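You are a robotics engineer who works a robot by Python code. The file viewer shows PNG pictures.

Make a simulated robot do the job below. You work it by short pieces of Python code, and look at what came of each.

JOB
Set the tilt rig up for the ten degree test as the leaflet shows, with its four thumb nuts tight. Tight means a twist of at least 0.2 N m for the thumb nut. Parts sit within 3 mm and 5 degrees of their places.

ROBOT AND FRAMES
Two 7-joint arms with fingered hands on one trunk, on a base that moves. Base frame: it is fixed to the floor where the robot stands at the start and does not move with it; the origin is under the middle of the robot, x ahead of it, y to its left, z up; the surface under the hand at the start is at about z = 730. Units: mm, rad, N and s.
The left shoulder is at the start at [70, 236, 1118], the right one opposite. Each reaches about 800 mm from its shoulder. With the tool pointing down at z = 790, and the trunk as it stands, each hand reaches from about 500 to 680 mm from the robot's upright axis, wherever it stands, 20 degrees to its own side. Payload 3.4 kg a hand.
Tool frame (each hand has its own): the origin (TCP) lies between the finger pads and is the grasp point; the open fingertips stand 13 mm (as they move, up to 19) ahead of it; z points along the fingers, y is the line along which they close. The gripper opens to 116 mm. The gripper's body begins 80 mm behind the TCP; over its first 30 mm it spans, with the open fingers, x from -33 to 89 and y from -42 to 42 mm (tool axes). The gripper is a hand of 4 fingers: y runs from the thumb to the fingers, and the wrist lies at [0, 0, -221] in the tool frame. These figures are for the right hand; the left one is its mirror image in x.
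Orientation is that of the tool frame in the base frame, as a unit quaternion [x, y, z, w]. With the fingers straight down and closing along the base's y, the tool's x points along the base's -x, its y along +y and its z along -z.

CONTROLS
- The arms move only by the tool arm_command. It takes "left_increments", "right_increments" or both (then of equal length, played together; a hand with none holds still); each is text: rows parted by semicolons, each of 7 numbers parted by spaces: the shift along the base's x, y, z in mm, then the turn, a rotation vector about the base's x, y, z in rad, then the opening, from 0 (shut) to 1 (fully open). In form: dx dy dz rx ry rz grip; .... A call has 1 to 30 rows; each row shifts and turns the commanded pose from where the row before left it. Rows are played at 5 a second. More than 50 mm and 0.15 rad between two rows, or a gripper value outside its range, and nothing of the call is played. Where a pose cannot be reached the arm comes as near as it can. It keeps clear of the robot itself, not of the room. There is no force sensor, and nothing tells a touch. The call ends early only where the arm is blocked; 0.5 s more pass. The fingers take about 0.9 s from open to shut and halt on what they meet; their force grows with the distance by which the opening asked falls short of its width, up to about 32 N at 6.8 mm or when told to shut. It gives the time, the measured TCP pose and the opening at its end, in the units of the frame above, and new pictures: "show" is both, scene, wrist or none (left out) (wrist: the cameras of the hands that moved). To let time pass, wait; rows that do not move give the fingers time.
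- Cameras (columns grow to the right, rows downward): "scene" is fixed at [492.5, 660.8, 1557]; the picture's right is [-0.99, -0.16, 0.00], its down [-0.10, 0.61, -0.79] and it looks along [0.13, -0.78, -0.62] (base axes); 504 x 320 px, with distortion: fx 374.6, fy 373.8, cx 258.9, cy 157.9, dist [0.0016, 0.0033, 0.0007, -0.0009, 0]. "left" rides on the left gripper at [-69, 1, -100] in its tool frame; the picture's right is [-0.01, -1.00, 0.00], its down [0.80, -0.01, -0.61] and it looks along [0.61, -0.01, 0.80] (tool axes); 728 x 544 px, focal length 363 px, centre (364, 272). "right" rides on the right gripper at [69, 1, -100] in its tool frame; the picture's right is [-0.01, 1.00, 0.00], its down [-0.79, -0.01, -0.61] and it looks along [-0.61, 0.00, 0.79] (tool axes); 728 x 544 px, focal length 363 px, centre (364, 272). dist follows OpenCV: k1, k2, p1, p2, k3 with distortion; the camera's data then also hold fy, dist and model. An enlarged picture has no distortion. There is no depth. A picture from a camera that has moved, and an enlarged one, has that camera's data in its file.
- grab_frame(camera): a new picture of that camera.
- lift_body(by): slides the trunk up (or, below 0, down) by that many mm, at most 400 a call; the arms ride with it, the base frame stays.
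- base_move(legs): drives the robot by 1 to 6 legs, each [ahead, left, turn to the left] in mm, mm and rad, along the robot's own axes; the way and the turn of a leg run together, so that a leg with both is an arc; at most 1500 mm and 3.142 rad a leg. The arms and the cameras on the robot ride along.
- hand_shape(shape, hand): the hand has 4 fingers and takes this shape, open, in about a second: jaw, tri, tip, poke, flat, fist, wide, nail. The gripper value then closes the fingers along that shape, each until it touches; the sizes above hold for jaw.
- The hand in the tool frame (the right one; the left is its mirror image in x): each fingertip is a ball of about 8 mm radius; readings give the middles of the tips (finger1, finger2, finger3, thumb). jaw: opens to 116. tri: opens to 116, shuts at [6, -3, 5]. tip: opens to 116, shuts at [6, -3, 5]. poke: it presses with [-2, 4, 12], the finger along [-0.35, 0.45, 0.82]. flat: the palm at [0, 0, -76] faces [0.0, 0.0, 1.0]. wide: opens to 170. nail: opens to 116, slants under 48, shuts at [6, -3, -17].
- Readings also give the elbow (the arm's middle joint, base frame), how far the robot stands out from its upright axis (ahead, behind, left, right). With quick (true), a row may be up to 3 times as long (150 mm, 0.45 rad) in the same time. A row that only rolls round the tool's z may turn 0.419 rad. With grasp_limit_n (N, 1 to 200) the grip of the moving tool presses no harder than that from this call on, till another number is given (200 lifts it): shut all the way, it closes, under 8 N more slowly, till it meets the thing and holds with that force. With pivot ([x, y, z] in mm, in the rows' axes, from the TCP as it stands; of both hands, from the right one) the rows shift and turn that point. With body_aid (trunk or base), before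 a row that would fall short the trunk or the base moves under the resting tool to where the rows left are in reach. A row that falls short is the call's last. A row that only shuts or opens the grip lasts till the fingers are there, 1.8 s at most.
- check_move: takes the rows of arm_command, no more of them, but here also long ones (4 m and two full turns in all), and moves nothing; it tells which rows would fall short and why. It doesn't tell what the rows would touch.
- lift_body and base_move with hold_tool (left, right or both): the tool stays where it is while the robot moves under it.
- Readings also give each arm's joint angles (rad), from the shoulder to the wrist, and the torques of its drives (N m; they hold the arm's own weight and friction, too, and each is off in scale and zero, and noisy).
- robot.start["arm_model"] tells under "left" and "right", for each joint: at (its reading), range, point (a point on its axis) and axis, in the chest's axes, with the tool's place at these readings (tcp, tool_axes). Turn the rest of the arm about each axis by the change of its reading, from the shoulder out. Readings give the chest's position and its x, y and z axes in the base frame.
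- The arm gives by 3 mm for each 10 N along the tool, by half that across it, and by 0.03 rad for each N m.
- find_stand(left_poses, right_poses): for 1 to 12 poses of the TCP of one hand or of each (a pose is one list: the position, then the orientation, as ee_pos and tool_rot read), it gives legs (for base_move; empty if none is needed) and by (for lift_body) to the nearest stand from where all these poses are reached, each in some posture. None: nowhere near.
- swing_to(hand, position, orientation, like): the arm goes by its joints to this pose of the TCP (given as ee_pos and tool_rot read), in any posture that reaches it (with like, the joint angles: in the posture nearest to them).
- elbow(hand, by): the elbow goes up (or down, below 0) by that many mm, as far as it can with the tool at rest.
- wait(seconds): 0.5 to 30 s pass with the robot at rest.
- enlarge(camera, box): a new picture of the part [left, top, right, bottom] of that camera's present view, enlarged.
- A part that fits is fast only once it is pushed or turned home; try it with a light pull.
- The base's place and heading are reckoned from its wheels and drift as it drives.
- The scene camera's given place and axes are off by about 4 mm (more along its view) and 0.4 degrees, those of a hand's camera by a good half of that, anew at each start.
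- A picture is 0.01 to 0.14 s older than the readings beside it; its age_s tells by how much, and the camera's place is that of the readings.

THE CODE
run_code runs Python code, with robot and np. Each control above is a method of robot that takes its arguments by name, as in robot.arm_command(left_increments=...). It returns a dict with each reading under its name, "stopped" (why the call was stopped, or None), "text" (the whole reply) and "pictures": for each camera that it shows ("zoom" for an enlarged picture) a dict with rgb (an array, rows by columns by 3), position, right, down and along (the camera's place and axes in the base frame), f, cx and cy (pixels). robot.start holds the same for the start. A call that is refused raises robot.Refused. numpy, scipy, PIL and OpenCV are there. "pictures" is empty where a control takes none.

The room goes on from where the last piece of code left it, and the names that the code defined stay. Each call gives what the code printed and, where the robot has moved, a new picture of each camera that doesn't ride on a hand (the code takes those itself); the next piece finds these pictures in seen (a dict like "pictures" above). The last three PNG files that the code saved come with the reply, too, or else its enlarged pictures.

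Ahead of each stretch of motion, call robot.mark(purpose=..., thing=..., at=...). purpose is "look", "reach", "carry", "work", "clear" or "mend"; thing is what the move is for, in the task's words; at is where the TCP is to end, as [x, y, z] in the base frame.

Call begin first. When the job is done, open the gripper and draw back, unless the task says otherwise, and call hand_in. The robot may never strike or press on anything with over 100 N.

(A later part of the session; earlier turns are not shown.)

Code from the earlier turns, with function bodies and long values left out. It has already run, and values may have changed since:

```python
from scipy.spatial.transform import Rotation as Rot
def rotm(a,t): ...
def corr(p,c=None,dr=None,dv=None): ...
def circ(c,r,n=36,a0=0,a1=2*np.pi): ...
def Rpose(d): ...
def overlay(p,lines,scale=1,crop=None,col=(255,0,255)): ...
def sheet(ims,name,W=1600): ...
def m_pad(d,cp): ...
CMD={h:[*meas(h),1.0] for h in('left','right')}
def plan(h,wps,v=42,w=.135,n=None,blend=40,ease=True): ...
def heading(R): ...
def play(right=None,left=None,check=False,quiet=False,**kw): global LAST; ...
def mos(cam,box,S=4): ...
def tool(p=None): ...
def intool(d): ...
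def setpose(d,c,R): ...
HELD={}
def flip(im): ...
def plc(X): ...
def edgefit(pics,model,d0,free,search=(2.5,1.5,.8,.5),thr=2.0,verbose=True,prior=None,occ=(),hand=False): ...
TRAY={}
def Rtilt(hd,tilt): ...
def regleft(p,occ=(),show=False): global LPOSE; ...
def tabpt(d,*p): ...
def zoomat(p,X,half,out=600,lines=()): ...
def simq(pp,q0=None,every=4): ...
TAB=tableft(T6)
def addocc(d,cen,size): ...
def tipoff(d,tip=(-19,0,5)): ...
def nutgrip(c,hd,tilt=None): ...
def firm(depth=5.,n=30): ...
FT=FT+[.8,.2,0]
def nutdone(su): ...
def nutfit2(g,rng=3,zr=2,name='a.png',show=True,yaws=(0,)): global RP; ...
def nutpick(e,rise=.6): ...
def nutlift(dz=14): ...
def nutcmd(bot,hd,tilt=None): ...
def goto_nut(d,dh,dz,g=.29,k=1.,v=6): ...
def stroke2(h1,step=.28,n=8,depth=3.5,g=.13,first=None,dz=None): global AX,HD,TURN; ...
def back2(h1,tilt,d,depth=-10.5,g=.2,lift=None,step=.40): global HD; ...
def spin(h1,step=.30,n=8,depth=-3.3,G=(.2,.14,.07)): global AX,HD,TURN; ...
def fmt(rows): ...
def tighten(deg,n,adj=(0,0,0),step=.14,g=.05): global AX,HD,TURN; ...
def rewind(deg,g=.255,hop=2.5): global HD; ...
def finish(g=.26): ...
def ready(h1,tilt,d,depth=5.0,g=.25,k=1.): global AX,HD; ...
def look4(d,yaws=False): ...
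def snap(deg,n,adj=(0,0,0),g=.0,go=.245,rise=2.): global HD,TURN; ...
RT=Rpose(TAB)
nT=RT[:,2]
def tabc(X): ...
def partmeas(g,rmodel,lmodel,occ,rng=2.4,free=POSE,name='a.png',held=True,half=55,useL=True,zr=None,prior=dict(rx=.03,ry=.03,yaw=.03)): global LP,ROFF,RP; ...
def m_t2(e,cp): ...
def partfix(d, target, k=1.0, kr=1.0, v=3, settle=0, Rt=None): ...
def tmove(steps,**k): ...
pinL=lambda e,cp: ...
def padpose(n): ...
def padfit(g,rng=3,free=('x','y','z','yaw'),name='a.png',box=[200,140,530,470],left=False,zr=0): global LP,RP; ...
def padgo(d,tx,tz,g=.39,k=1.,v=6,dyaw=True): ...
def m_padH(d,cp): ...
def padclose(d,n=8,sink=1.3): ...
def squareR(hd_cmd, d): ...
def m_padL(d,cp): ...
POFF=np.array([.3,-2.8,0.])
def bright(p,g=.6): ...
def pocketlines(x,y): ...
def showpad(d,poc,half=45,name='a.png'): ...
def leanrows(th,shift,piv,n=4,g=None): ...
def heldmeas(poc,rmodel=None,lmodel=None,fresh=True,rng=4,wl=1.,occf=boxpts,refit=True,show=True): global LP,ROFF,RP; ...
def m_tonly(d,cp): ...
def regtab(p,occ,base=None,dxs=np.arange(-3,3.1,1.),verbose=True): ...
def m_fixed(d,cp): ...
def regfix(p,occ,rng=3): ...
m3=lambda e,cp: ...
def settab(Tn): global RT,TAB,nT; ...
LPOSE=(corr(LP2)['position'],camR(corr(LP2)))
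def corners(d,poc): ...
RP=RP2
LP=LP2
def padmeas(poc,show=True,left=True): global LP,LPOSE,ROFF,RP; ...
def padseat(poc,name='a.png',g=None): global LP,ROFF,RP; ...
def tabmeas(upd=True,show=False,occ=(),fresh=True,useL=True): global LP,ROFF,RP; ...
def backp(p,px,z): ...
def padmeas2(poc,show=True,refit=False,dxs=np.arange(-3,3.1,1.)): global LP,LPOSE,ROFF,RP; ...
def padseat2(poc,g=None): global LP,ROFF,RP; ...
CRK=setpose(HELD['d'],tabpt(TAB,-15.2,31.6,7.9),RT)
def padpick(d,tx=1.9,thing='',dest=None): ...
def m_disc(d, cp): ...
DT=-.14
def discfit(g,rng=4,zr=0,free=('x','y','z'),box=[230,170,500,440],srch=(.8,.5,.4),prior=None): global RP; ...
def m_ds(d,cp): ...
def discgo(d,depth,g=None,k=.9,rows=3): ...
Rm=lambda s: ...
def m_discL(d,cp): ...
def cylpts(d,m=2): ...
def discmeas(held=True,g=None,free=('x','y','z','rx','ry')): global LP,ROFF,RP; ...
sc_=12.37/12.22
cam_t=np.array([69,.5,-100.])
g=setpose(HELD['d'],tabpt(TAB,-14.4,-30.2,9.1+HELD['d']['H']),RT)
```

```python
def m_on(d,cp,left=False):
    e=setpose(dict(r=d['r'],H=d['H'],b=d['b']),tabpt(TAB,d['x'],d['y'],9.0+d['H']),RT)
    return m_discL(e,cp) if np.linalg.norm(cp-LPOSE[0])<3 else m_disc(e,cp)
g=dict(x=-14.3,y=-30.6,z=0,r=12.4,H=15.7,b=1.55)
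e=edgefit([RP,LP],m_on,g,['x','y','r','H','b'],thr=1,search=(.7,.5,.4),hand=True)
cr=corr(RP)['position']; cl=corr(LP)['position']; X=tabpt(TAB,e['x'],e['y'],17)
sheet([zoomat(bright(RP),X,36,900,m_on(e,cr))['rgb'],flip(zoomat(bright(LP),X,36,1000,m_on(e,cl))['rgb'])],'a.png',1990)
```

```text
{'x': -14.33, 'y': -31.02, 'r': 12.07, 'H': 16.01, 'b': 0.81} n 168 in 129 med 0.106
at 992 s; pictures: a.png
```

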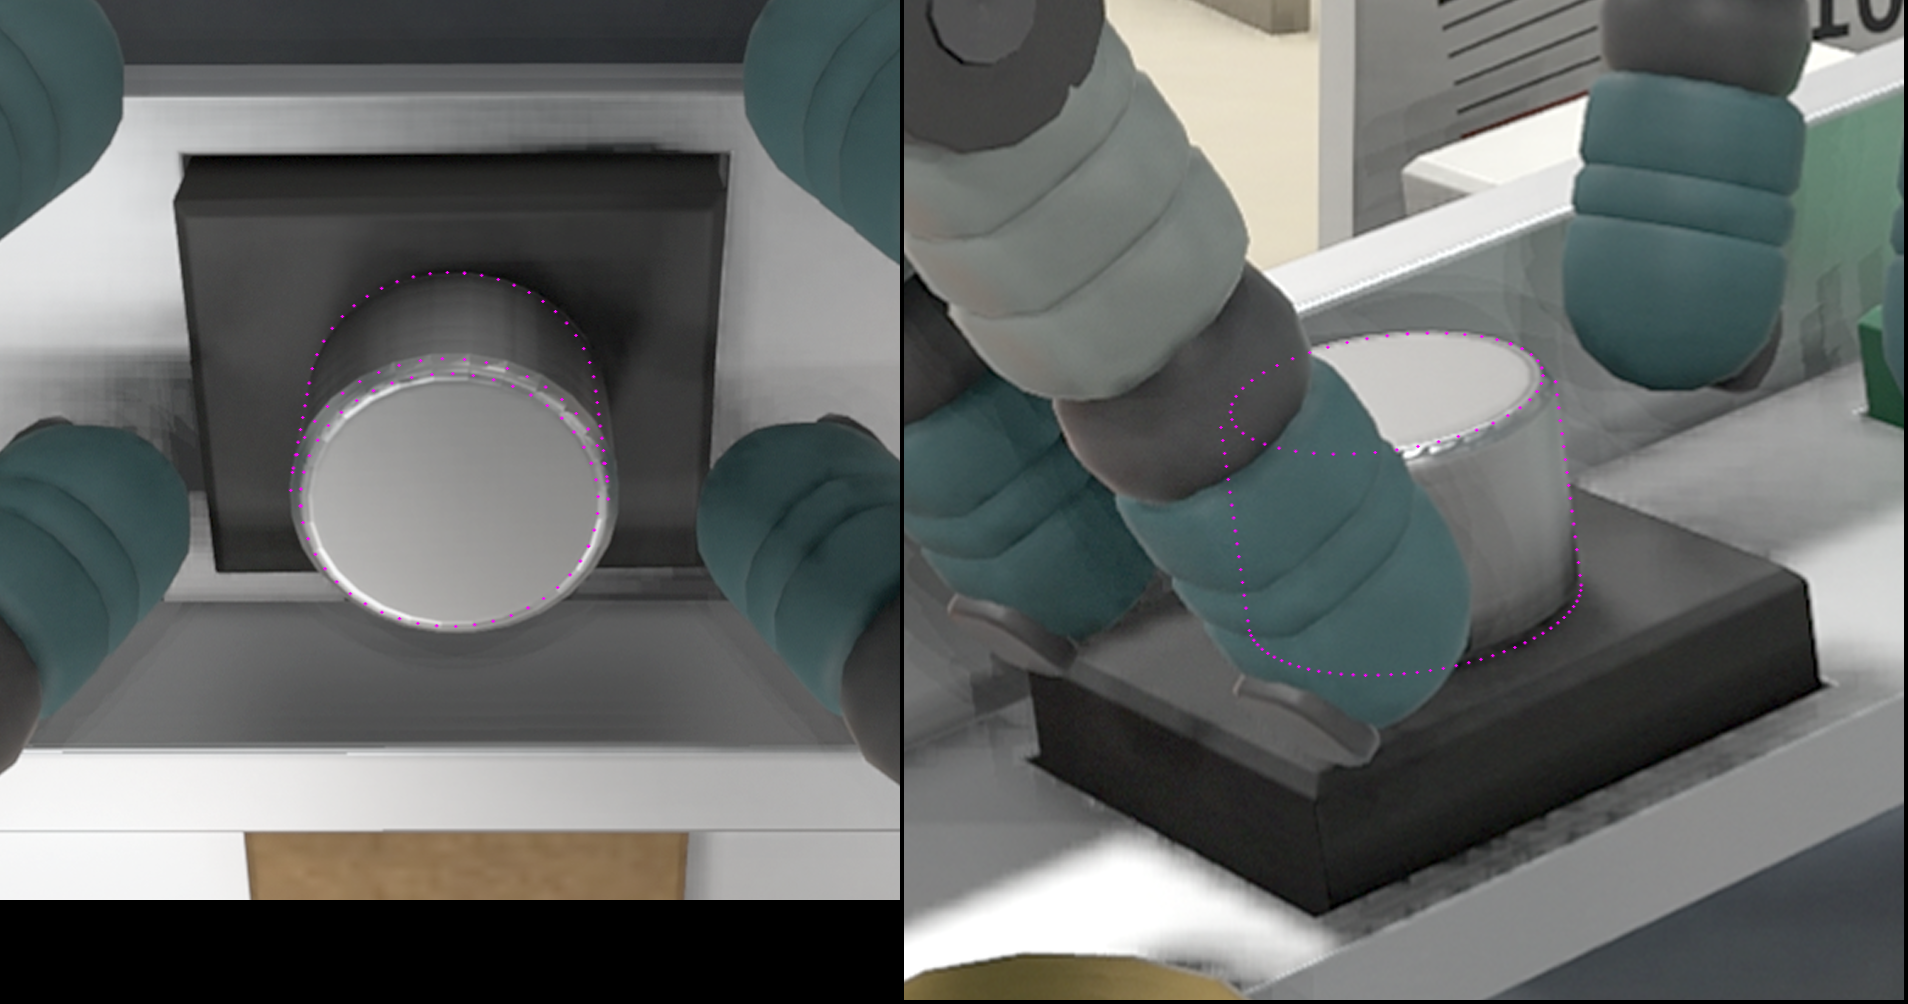

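```python
STL=setpose(dict(r=12.4,H=15.5,b=1.55),tabpt(TAB,-14.3,-31,25),RT); addocc(STL,(0,0,-8),(25,25,16)); TRAY.pop('steel')
c0,R0,g0=CMD['right']
hov,Rs=nutgrip([765.3,-434.5,748.7+17],np.radians(248.8),DT)
Rm=lambda s:Rot.from_rotvec(Rot.from_matrix(Rs@R0.T).as_rotvec()*s).as_matrix()@R0
wps=[(c0+nT*16,R0,.34),(c0+nT*52,R0,.34),(np.array([520,-305,878.]),Rm(.35),.34),(hov+[-25,10,52],Rm(.95),.33),(hov+[0,0,15],Rs,.32),(hov,Rs,.32)]
pp=plan('right',wps,blend=20,w=.145,v=44); ok=play(pp,check=True); simq(pp,every=4)
for p_,R_,g_ in pp: print(plc(p_).round(0),'%.0f'%heading(R_),end=' ')
```

```text
14 rows: every row is in reach
right 
0 [ 362. -250.  846.] hd 168 [ 1.51  0.41 -1.69  1.93  1.69 -1.47  0.83] 0.000
4 [ 496. -296.  878.] hd 192 [ 1.57  0.73 -1.64  1.89  1.72 -1.62  0.06] 0.000
8 [ 641. -381.  848.] hd 224 [ 1.53  1.01 -1.68  1.7   1.59 -1.6  -0.95] 0.000
12 [ 758. -449.  787.] hd 249 [ 1.42  1.01 -1.71  1.25  1.55 -1.43 -1.82] 0.000
13 [ 760. -450.  773.] hd 249 [ 1.4   0.99 -1.72  1.22  1.55 -1.4  -1.84] 0.000
[ 75. -48. 104.] 168 [ 72. -35. 135.] 170 [ 79.   7. 136.] 177 [ 86.  50. 136.] 184 [ 94.  92. 136.] 192 [104. 133. 132.] 199 [119. 172. 123.] 207 [133. 212. 115.] 215 [148. 251. 106.] 224 [163. 290.  97.] 232 [178. 329.  89.] 240 [189. 364.  69.] 246 [192. 379.  45.] 249 [192. 381.  31.] 249
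at 992 s; pictures: scene
```

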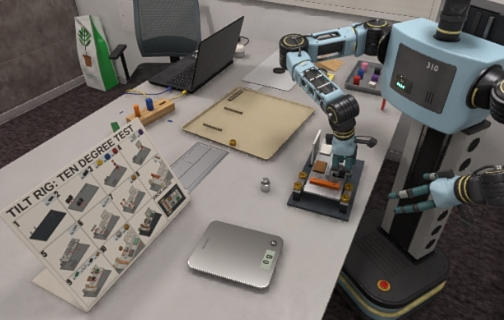

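```python
robot.mark(purpose='reach',thing='brass disc',at=list(hov)); play(pp)
DB=dict(x=765.3,y=-434.5,z=749.3,r=12.4,H=15.5,b=1.55,rx=0,ry=0,yaw=0)
db=discfit(DB,zr=1.6)
```

```text
r t 996.2 pos [ 761.9 -447.4  771.6] err [ 2.18  2.31 -1.73] rot err [-2.48  1.27 -5.32] hd 248.5 gap 38.1 q [ 1.39  0.98 -1.71  1.22  1.54 -1.4  -1.83] chest [ 105.7 -442.1 1118.5] 
{'x': 766.07, 'y': -436.56, 'z': 749.37} n 112 in 99 med 0.069
top in tool - FT [-0.03  0.44 14.28] world off [ -1.1   -1.72 -14.14] [[19.1, 26.8, 4.9], [-19.5, 27.3, 3.8], [-19.0, -26.5, 3.8], [18.4, -27.1, 5.0]]
at 996 s; pictures: scene, a.png
```

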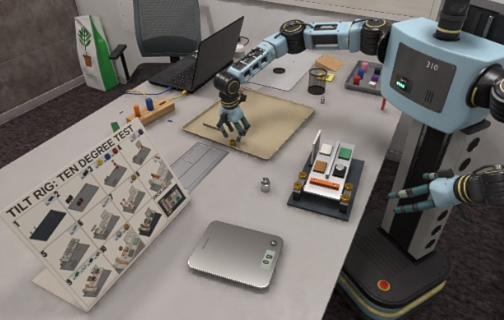

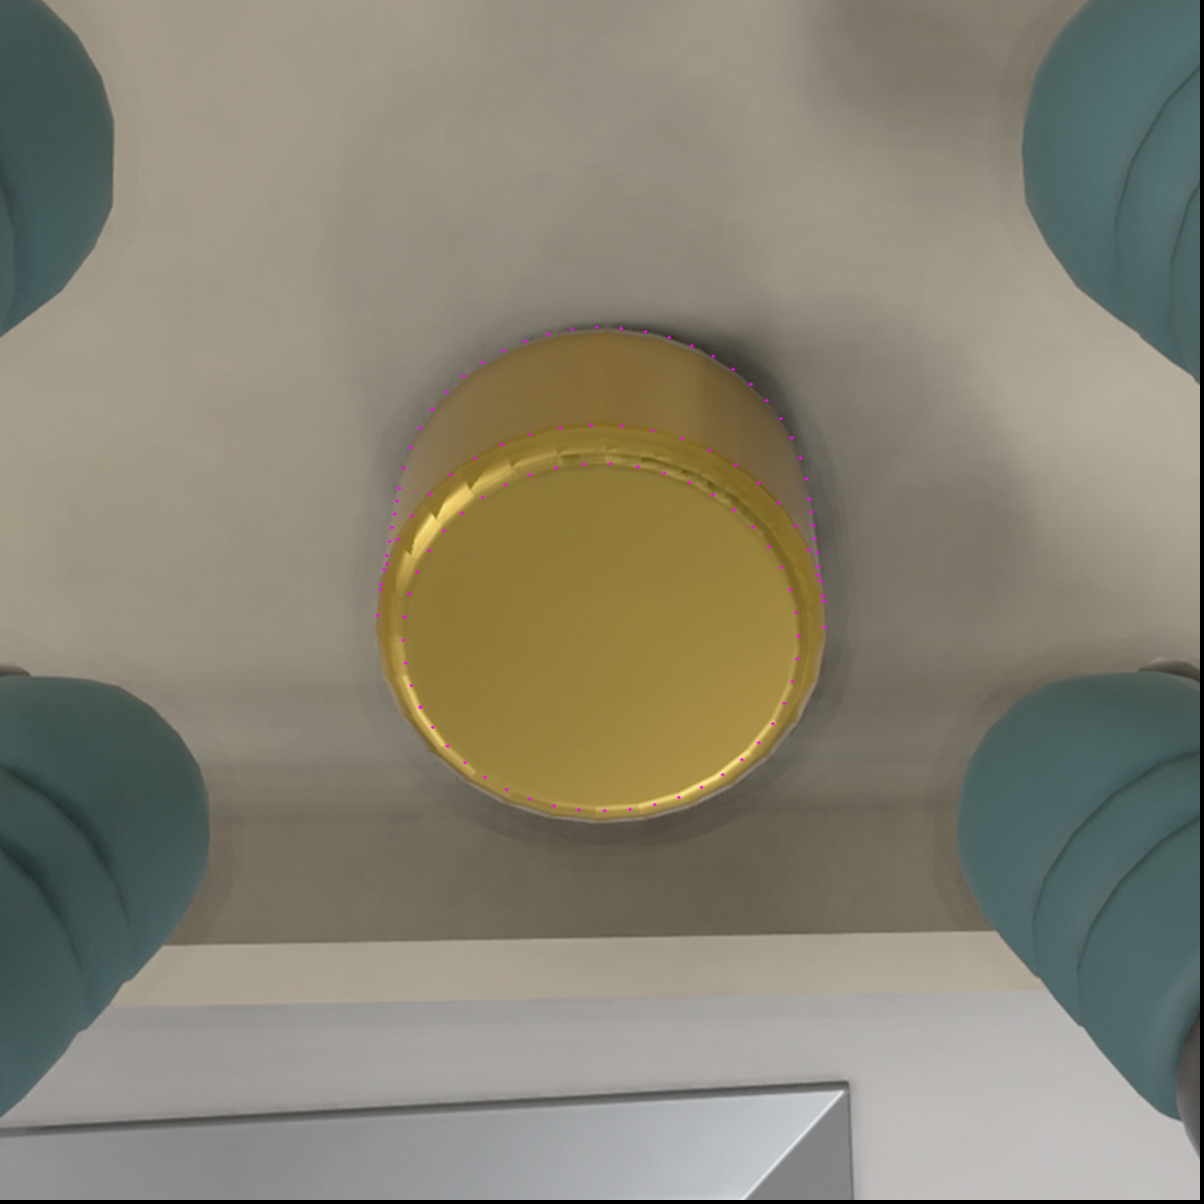

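```python
W=robot.grab_frame(camera='right')['pictures']['right']; W['cam']='right'
p_,R_=tool(); e=tipoff(db,FT)-[0,0,6]
L=[circ(p_+e+R_@[1.9+sx*19,sy*27,5.3]-[0,0,8],10,24) for sx in(-1,1) for sy in(-1,1)]
sheet([overlay(W,L,2)],'a.png',1500)
```

```text
at 996 s; pictures: a.png
```

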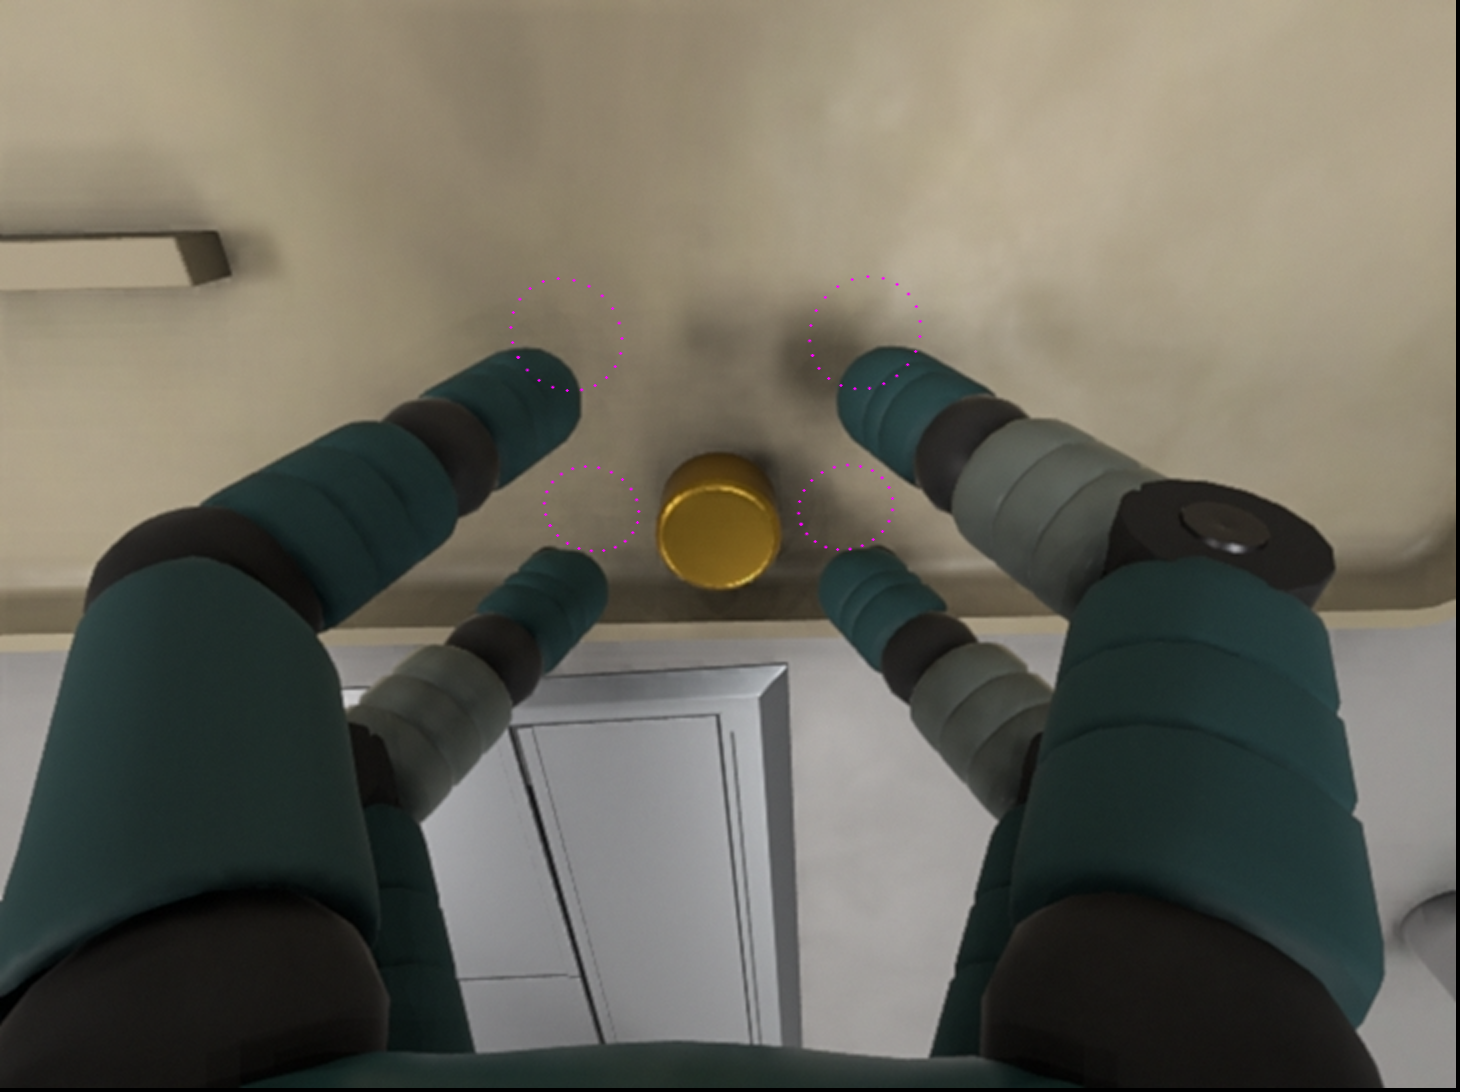

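```python
robot.mark(purpose='reach',thing='brass disc',at=list(CMD['right'][0]+tipoff(db,FT)-[0,0,6]))
discgo(db,2.5)
db=discfit(db,rng=2.5,zr=1.6)
```

```text
r t 997.3 pos [ 758.7 -450.5  755.9] err [-0.03  0.75 -0.79] rot err [-2.48  1.27 -5.32] hd 248.5 gap 38.1 q [ 1.36  0.97 -1.71  1.2   1.53 -1.37 -1.83] chest [ 105.7 -442.1 1118.5] 
{'x': 765.57, 'y': -435.29, 'z': 749.11} n 112 in 92 med 0.082
top in tool - FT [ 0.17  0.08 -0.62] world off [-0.1  -0.04  0.64] [[19.1, 26.8, 4.9], [-19.5, 27.3, 3.8], [-19.0, -26.5, 3.8], [18.4, -27.1, 5.0]]
at 997 s; pictures: scene, a.png
```

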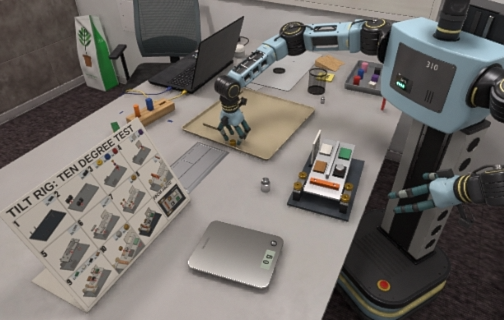

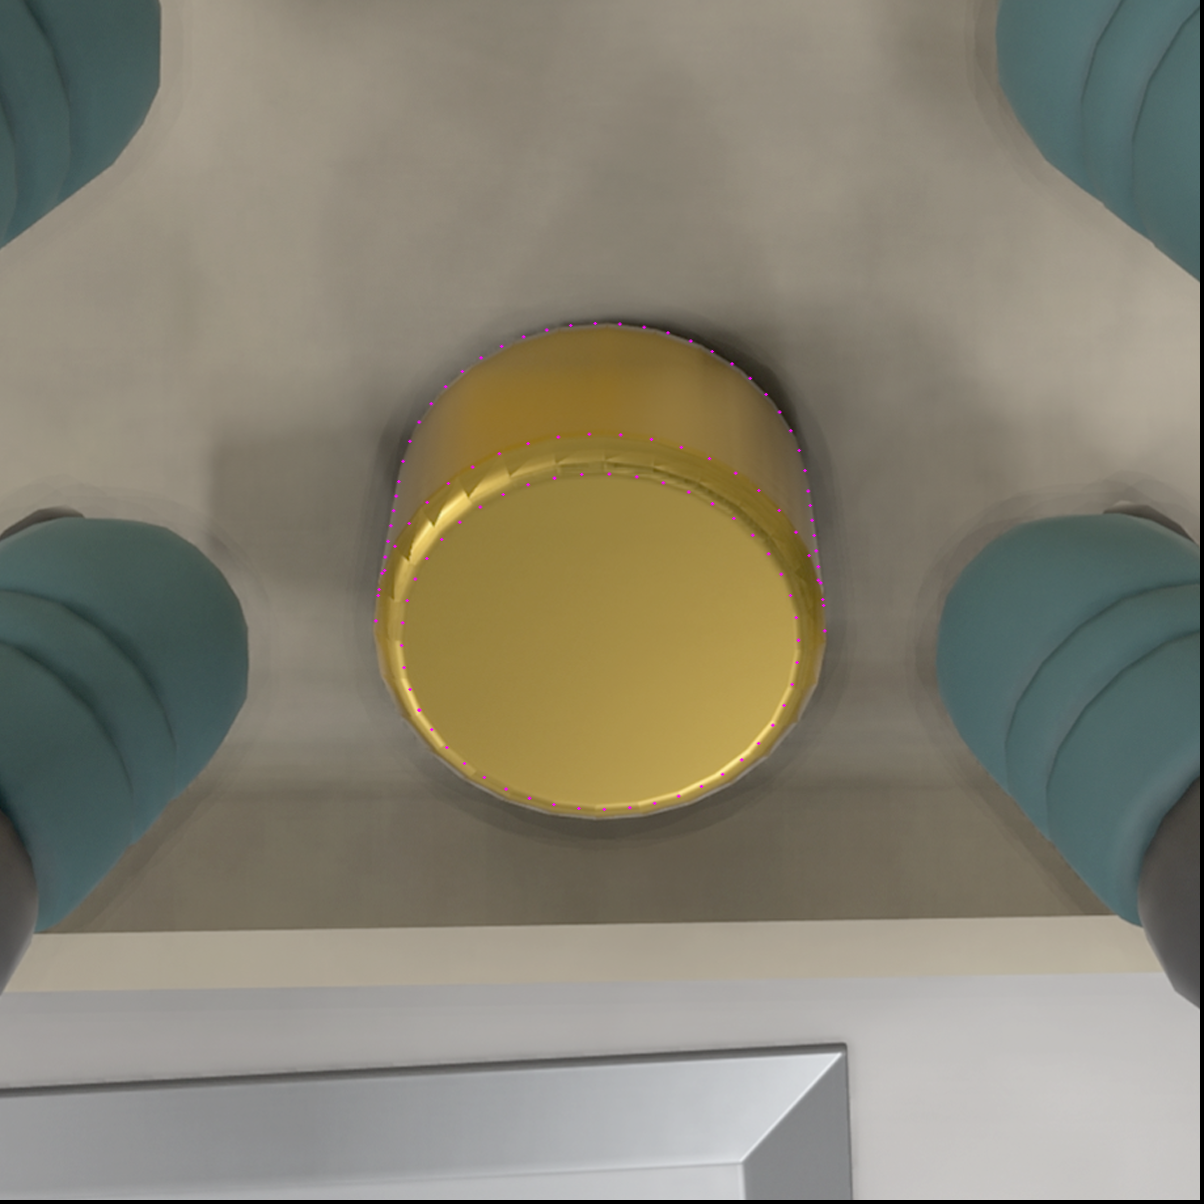

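```python
c0,R0,g0=CMD['right']; e=tipoff(db,FT)-[0,0,5.7]
play([[c0+e*.55,R0,.30],[c0+e*.9,R0,.25],[c0+e,R0,.16],[c0+e+[0,0,-.3],R0,.06]],grasp_limit_n=8)
p_,R_=tool(); db=discfit(setpose(db,p_+R_@FT+[0,0,5.7],np.eye(3)),rng=2,zr=1.6)
```

```text
r t 1003.7 pos [ 759.2 -451.1  750.6] err [ 0.57  0.19 -0.73] rot err [-0.83  2.4  -5.44] hd 248.5 gap 19.7 q [ 1.34  0.97 -1.71  1.19  1.53 -1.35 -1.84] chest [ 105.5 -442.1 1118.5] 
{'x': 765.78, 'y': -435.72, 'z': 747.28} n 46 in 46 med 0.044
top in tool - FT [-0.04 -0.2  -5.77] world off [0.5  0.72 5.7 ] [[19.0, 7.4, 0.2], [-18.6, 18.0, 4.3], [-18.9, -17.8, 4.1], [19.3, -13.5, 1.9]]
at 1009 s; pictures: scene, a.png
```

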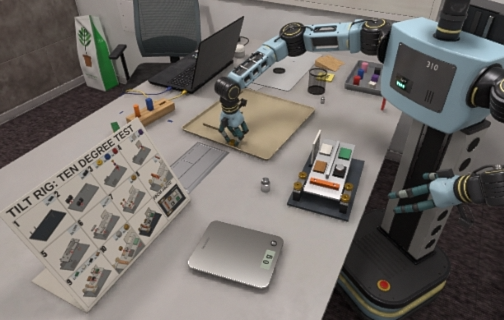

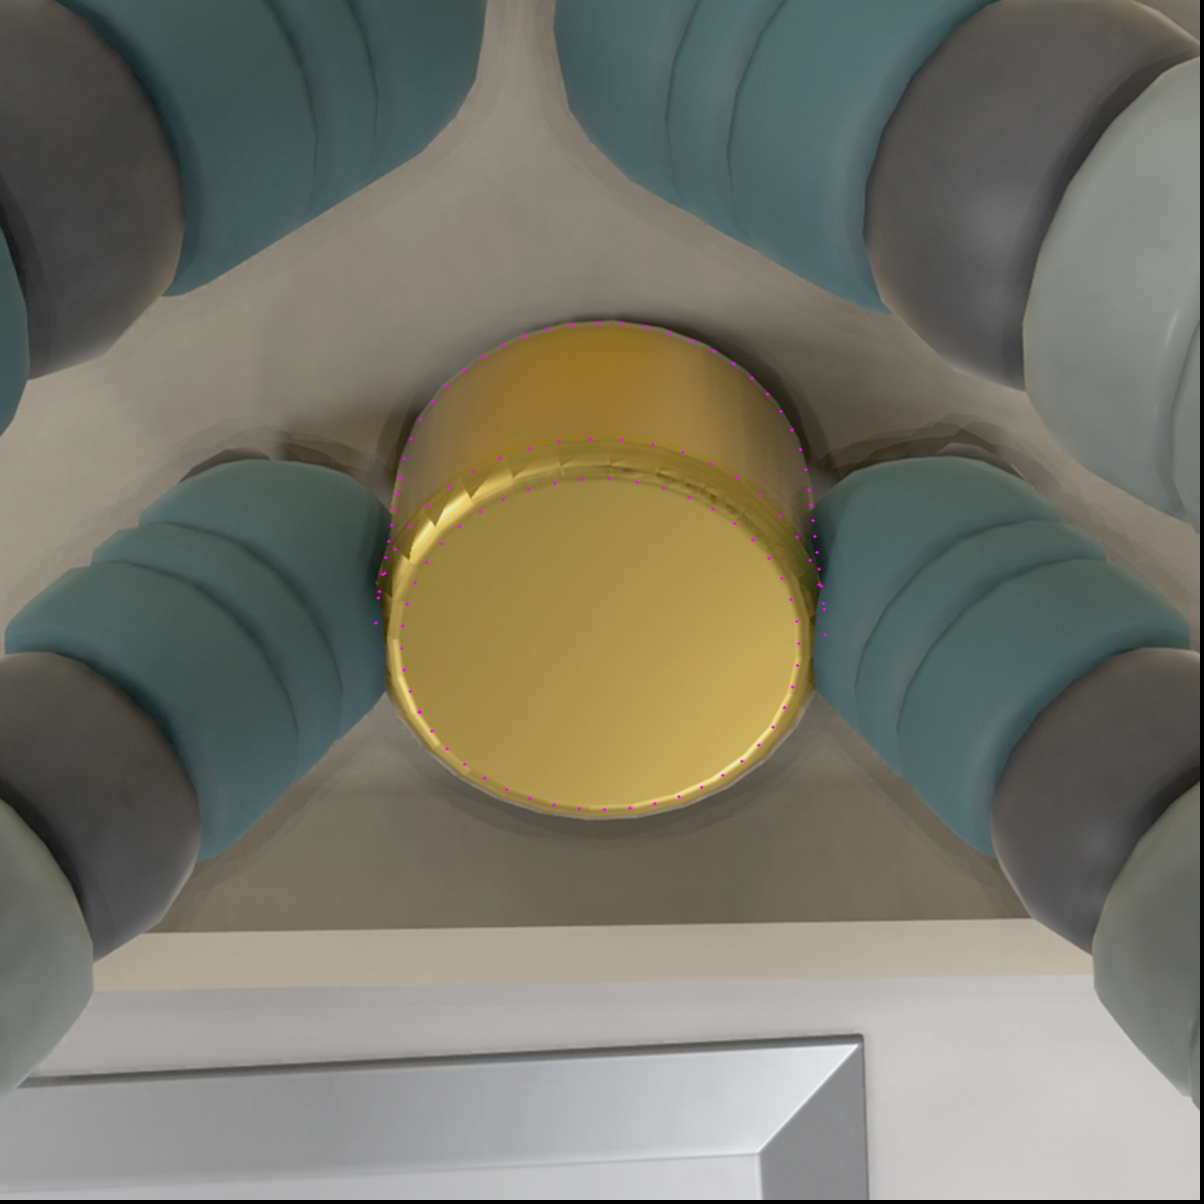

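```python
p_,R_=tool(); HELD.update(d=db,t=intool(db),Rc=R_.T@Rpose(db))
QT=RT@rotm([0,0,1],-TAB['yaw'])
R1=QT@Rtilt(TAB['yaw']+np.pi/2,DT); c0,R0,g0=CMD['right']
c1=tabpt(TAB,-15.1-3.8,32.4,9.5+db['H']+4.5)+POFF-R1@HELD['t']
Rm=lambda s:Rot.from_rotvec(Rot.from_matrix(R1@R0.T).as_rotvec()*s).as_matrix()@R0
wps=[(c0+[0,0,14],R0,g0),(c0+[-8,2,55],Rm(.04),g0),(np.array([560,-310,872.]),Rm(.7),g0),(c1+nT*44+RT@[0,4,0],Rm(1),g0),(c1+nT*14,R1,g0),(c1,R1,g0)]
pp=plan('right',wps,blend=22,v=34,w=.135); ok=play(pp,check=True); simq(pp,every=4)
for p_,R_,g_ in pp: print(plc(p_).round(0),'%.0f'%heading(R_),end=' ')
print(tabc(c1))
assert ok and np.linalg.norm(tabc(c1)-[-17,48,30])<8 and all(plc(p_)[2]>124 for p_,_,_ in pp if 30<plc(p_)[1]<130 and plc(p_)[0]>95)
robot.mark(purpose='carry',thing='brass disc',at=list(c1)); play(pp)
ROFF=np.array([-2,1,1.]); d=discmeas()
```

```text
17 rows: every row is in reach
right 
0 [ 758. -451.  766.] hd 249 [ 1.37  0.99 -1.71  1.22  1.53 -1.39 -1.84] 0.000
4 [ 688. -404.  828.] hd 275 [ 1.5   1.01 -1.69  1.57  1.5  -1.56 -1.96] 0.000
8 [ 602. -340.  858.] hd 305 [ 1.55  0.86 -1.68  1.78  1.52 -1.65 -2.14] 0.000
12 [ 510. -285.  872.] hd 336 [ 1.57  0.62 -1.67  1.88  1.55 -1.7  -2.33] 0.000
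16 [ 459. -269.  829.] hd 351 [ 1.5   0.48 -1.73  1.9   1.46 -1.63 -2.41] 0.000
[194. 379.  24.] 249 [193. 373.  53.] 252 [184. 351.  71.] 259 [172. 326.  78.] 267 [161. 302.  85.] 275 [150. 277.  93.] 282 [139. 253. 100.] 290 [128. 229. 108.] 298 [116. 204. 115.] 305 [105. 180. 123.] 313 [ 95. 155. 128.] 321 [ 87. 130. 130.] 328 [ 80. 104. 130.] 336 [ 74.  78. 130.] 344 [ 69.  53. 119.] 350 [73. 50. 97.] 351 [75. 50. 86.] 351 [-16.34  50.26  30.97]
r t 1016.9 pos [ 458.9 -269.2  828.4] err [ 0.05 -0.37 -0.42] rot err [-3.92 -2.37 -7.79] hd 350.1 gap 19.7 q [ 1.5   0.48 -1.73  1.91  1.46 -1.63 -2.4 ] chest [ 105.  -441.2 1118.2] 
{'x': 441.84, 'y': -268.39, 'z': 826.56, 'rx': 0.0683, 'ry': 0.1545} n 37 in 27 med 0.135
bottom [-14.77  31.01  13.68] lean [5.16 4.35] in tool - FT [-0.27  0.35 -5.95] cam off [-2.47  1.56  0.97]
at 1027 s; pictures: scene, a.png
```

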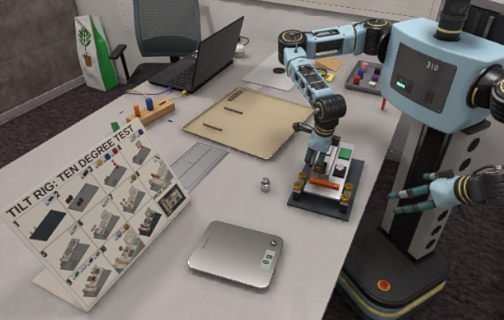

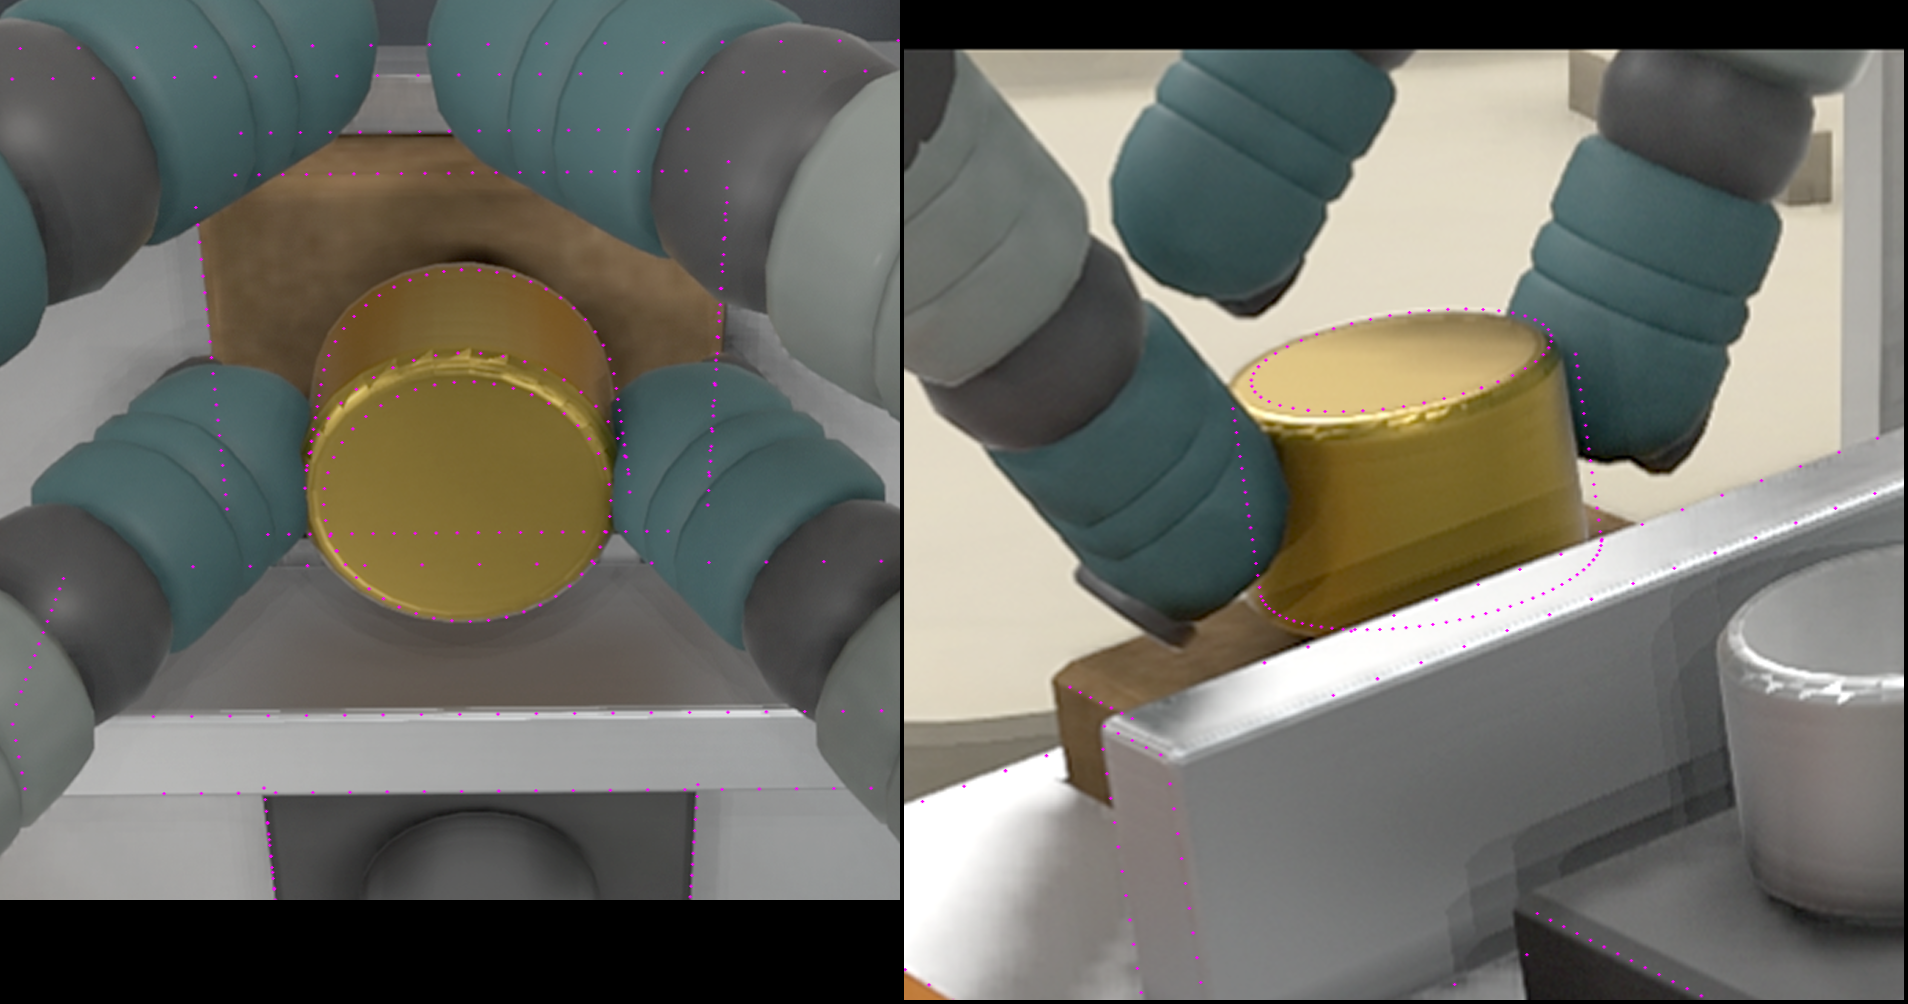

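```python
HELD['t']=FT+[0,-.25,-5.8]
robot.mark(purpose='carry',thing='brass disc',at=list(CMD['right'][0]+RT@[.3,-.1,-4.6]))
tmove([(.3,-.1,-2),(.3,-.1,-3.6),(.3,-.1,-4.6)])
d=discmeas()
```

```text
r t 1028.2 pos [ 460.  -268.8  824.7] err [1.45 1.07 0.37] rot err [-1.76 -2.42 -7.49] hd 350.1 gap 19.7 q [ 1.49  0.48 -1.74  1.9   1.45 -1.63 -2.4 ] chest [ 104.8 -441.1 1118.2] 
{'x': 443.14, 'y': -267.58, 'z': 822.61, 'rx': 0.0825, 'ry': 0.1516} n 37 in 27 med 0.116
bottom [-16.02  31.83   9.88] lean [ 5.33 18.28] in tool - FT [-0.08  0.35 -5.94] cam off [-2.72  0.79  1.02]
at 1038 s; pictures: scene, a.png
```

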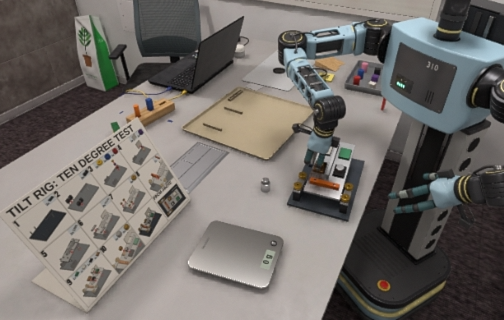

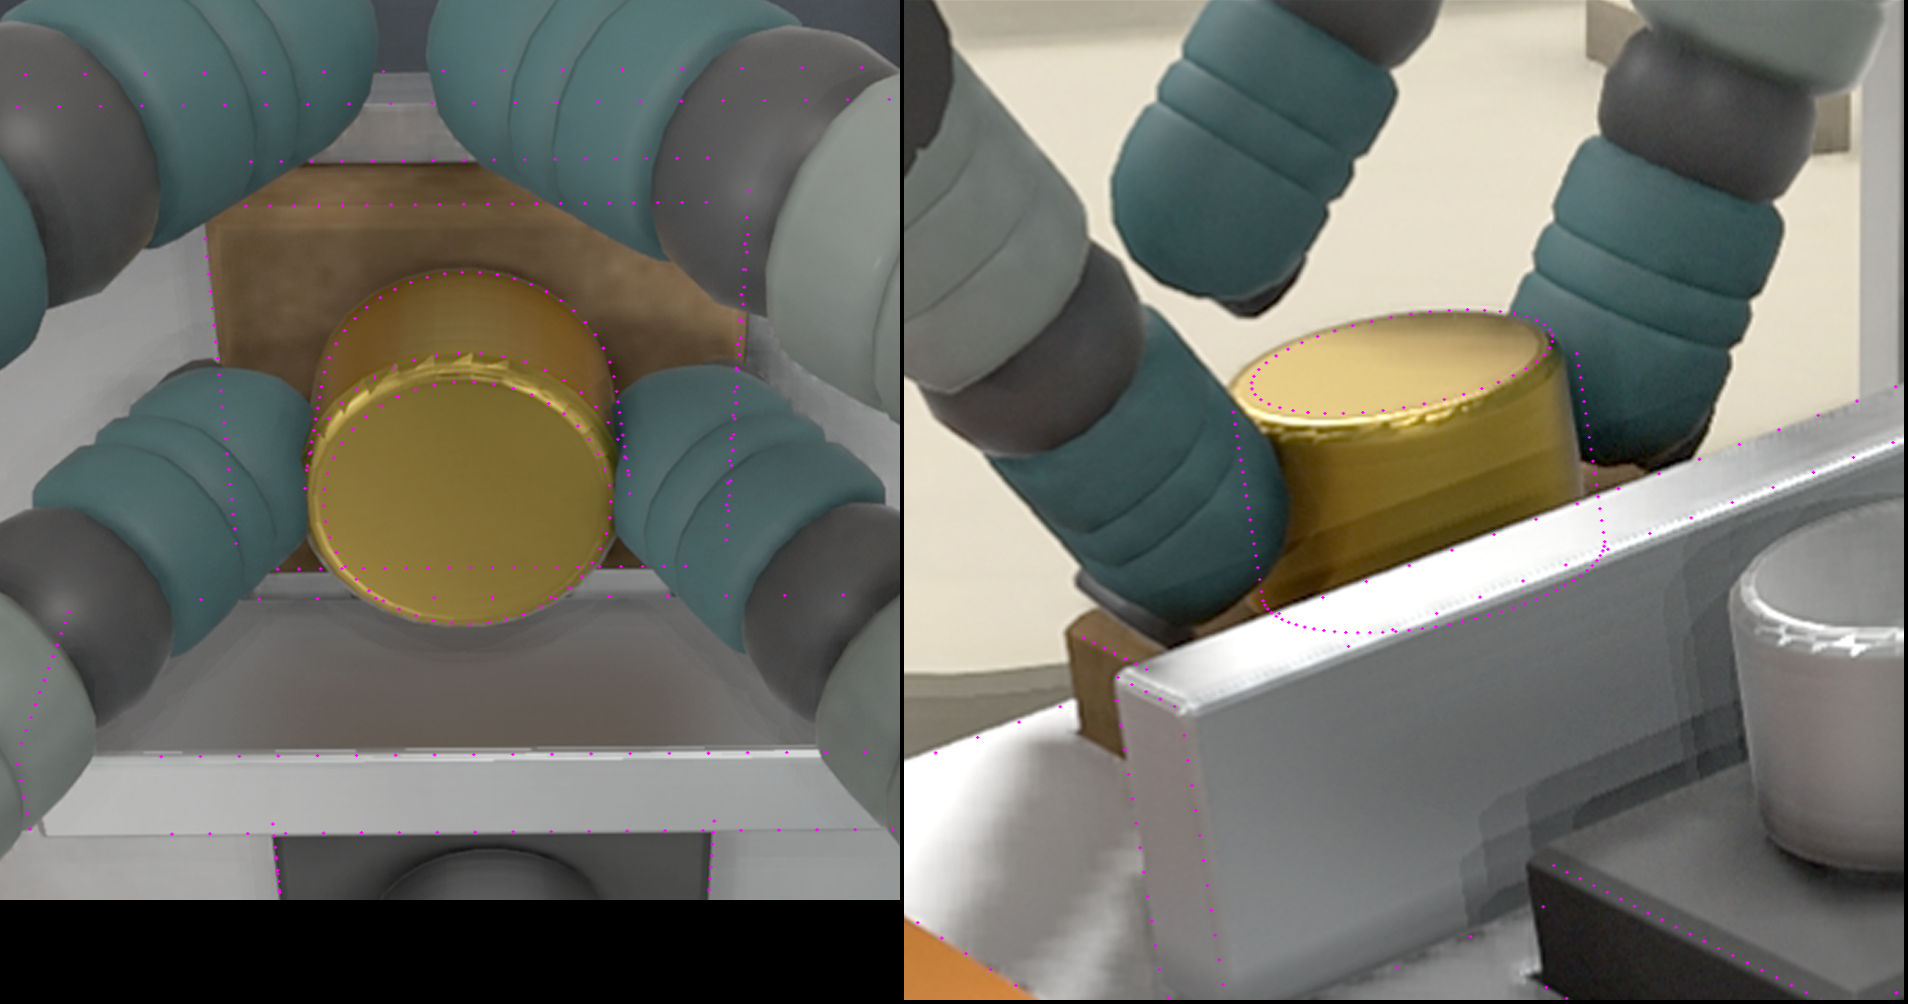

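```python
robot.mark(purpose='carry',thing='brass disc',at=list(CMD['right'][0]+RT@[1.7,-.8,-.6]))
tmove([(.9,-.4,.3),(1.7,-.8,0),(1.7,-.8,-.6)])
d=discmeas()
```

```text
r t 1039.5 pos [ 459.4 -270.5  823.9] err [ 1.98  0.97 -0.14] rot err [-1.76 -2.42 -7.49] hd 350.1 gap 19.6 q [ 1.5   0.48 -1.74  1.91  1.45 -1.63 -2.4 ] chest [ 104.9 -441.2 1118.2] 
{'x': 441.6, 'y': -269.82, 'z': 824.21, 'rx': 0.0913, 'ry': 0.1496} n 40 in 35 med 0.090
bottom [-14.26  31.45  10.16] lean [ 5.46 25.79] in tool - FT [ 0.15  0.15 -6.2 ] cam off [-1.95  1.2   0.13]
at 1049 s; pictures: scene, a.png
```

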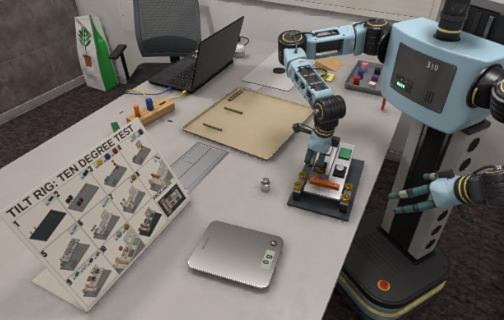

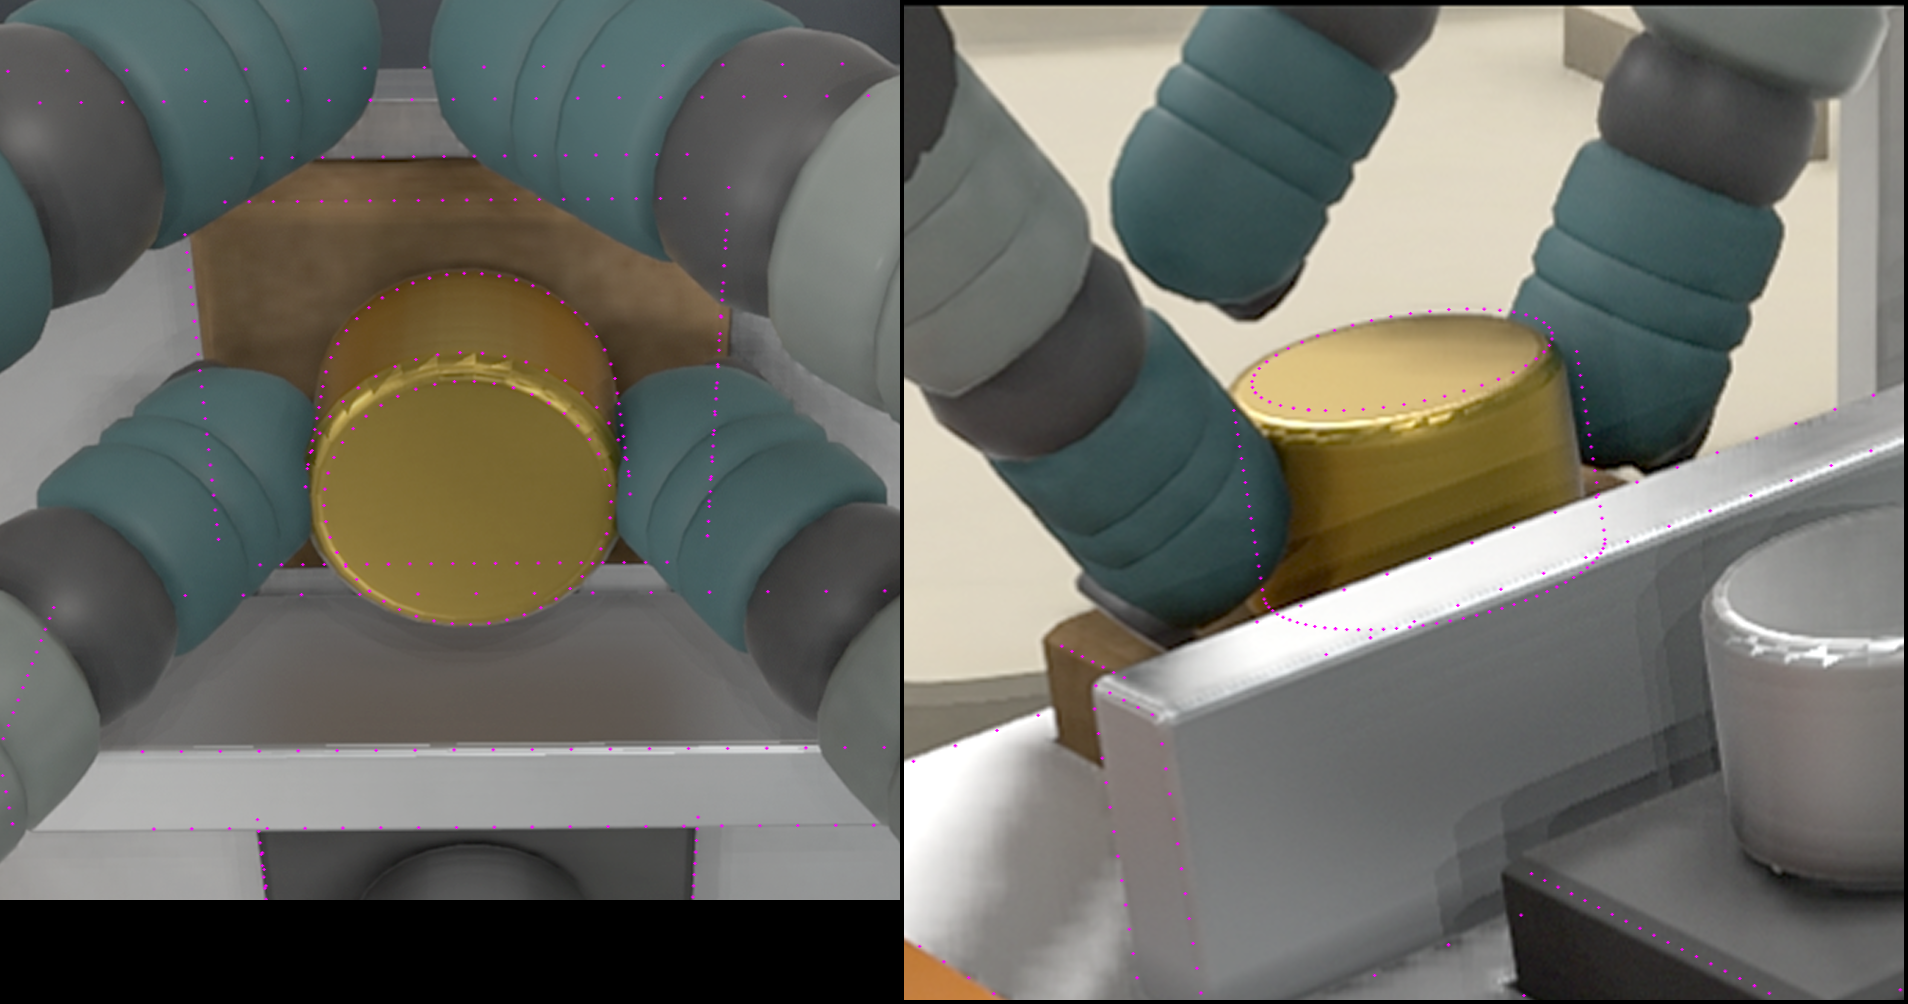

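```python
robot.mark(purpose='clear',thing='brass disc',at=list(CMD['right'][0]+RT@[0,0,3]))
tmove([(0,0,-.8,.08),(0,0,-1.1,.16),(0,0,-.7,.24),(0,0,.6,.30),(0,0,3,.34)])
RP=mos('right',[0,60,728,544],3); LP=mos('left',[250,40,500,230],6); RP.pop('dv',None)
gq=setpose(HELD['d'],tabpt(TAB,-14.7,31.3,25),RT); dv=regtab(RP,[cylpts(gq)],verbose=False); regleft(LP,occ=[cylpts(gq)])
g=dict(x=-14.7,y=31.3,z=0,r=12.4,H=15.8,b=1.55)
e=edgefit([RP],m_on,g,['x','y'],thr=1,search=(1.2,.7,.5,.4),hand=True)
cr=corr(RP)['position']; cl=corr(LP)['position']; X=tabpt(TAB,e['x'],e['y'],17)
sheet([zoomat(bright(RP),X,36,900,m_on(e,cr)+m_pad(CRK,cr))['rgb'],flip(zoomat(bright(LP),X,36,1000,m_on(e,cl))['rgb'])],'a.png',1990)
```

```text
r t 1056.0 pos [ 458.7 -269.7  828.7] err [1.18 1.26 1.71] rot err [-3.92 -2.37 -7.79] hd 350.1 gap 39.1 q [ 1.5   0.48 -1.73  1.91  1.46 -1.63 -2.4 ] chest [ 104.9 -441.2 1118.2] 
{'x': -14.48, 'y': 31.33} n 106 in 78 med 0.114
at 1056 s; pictures: scene, a.png
```

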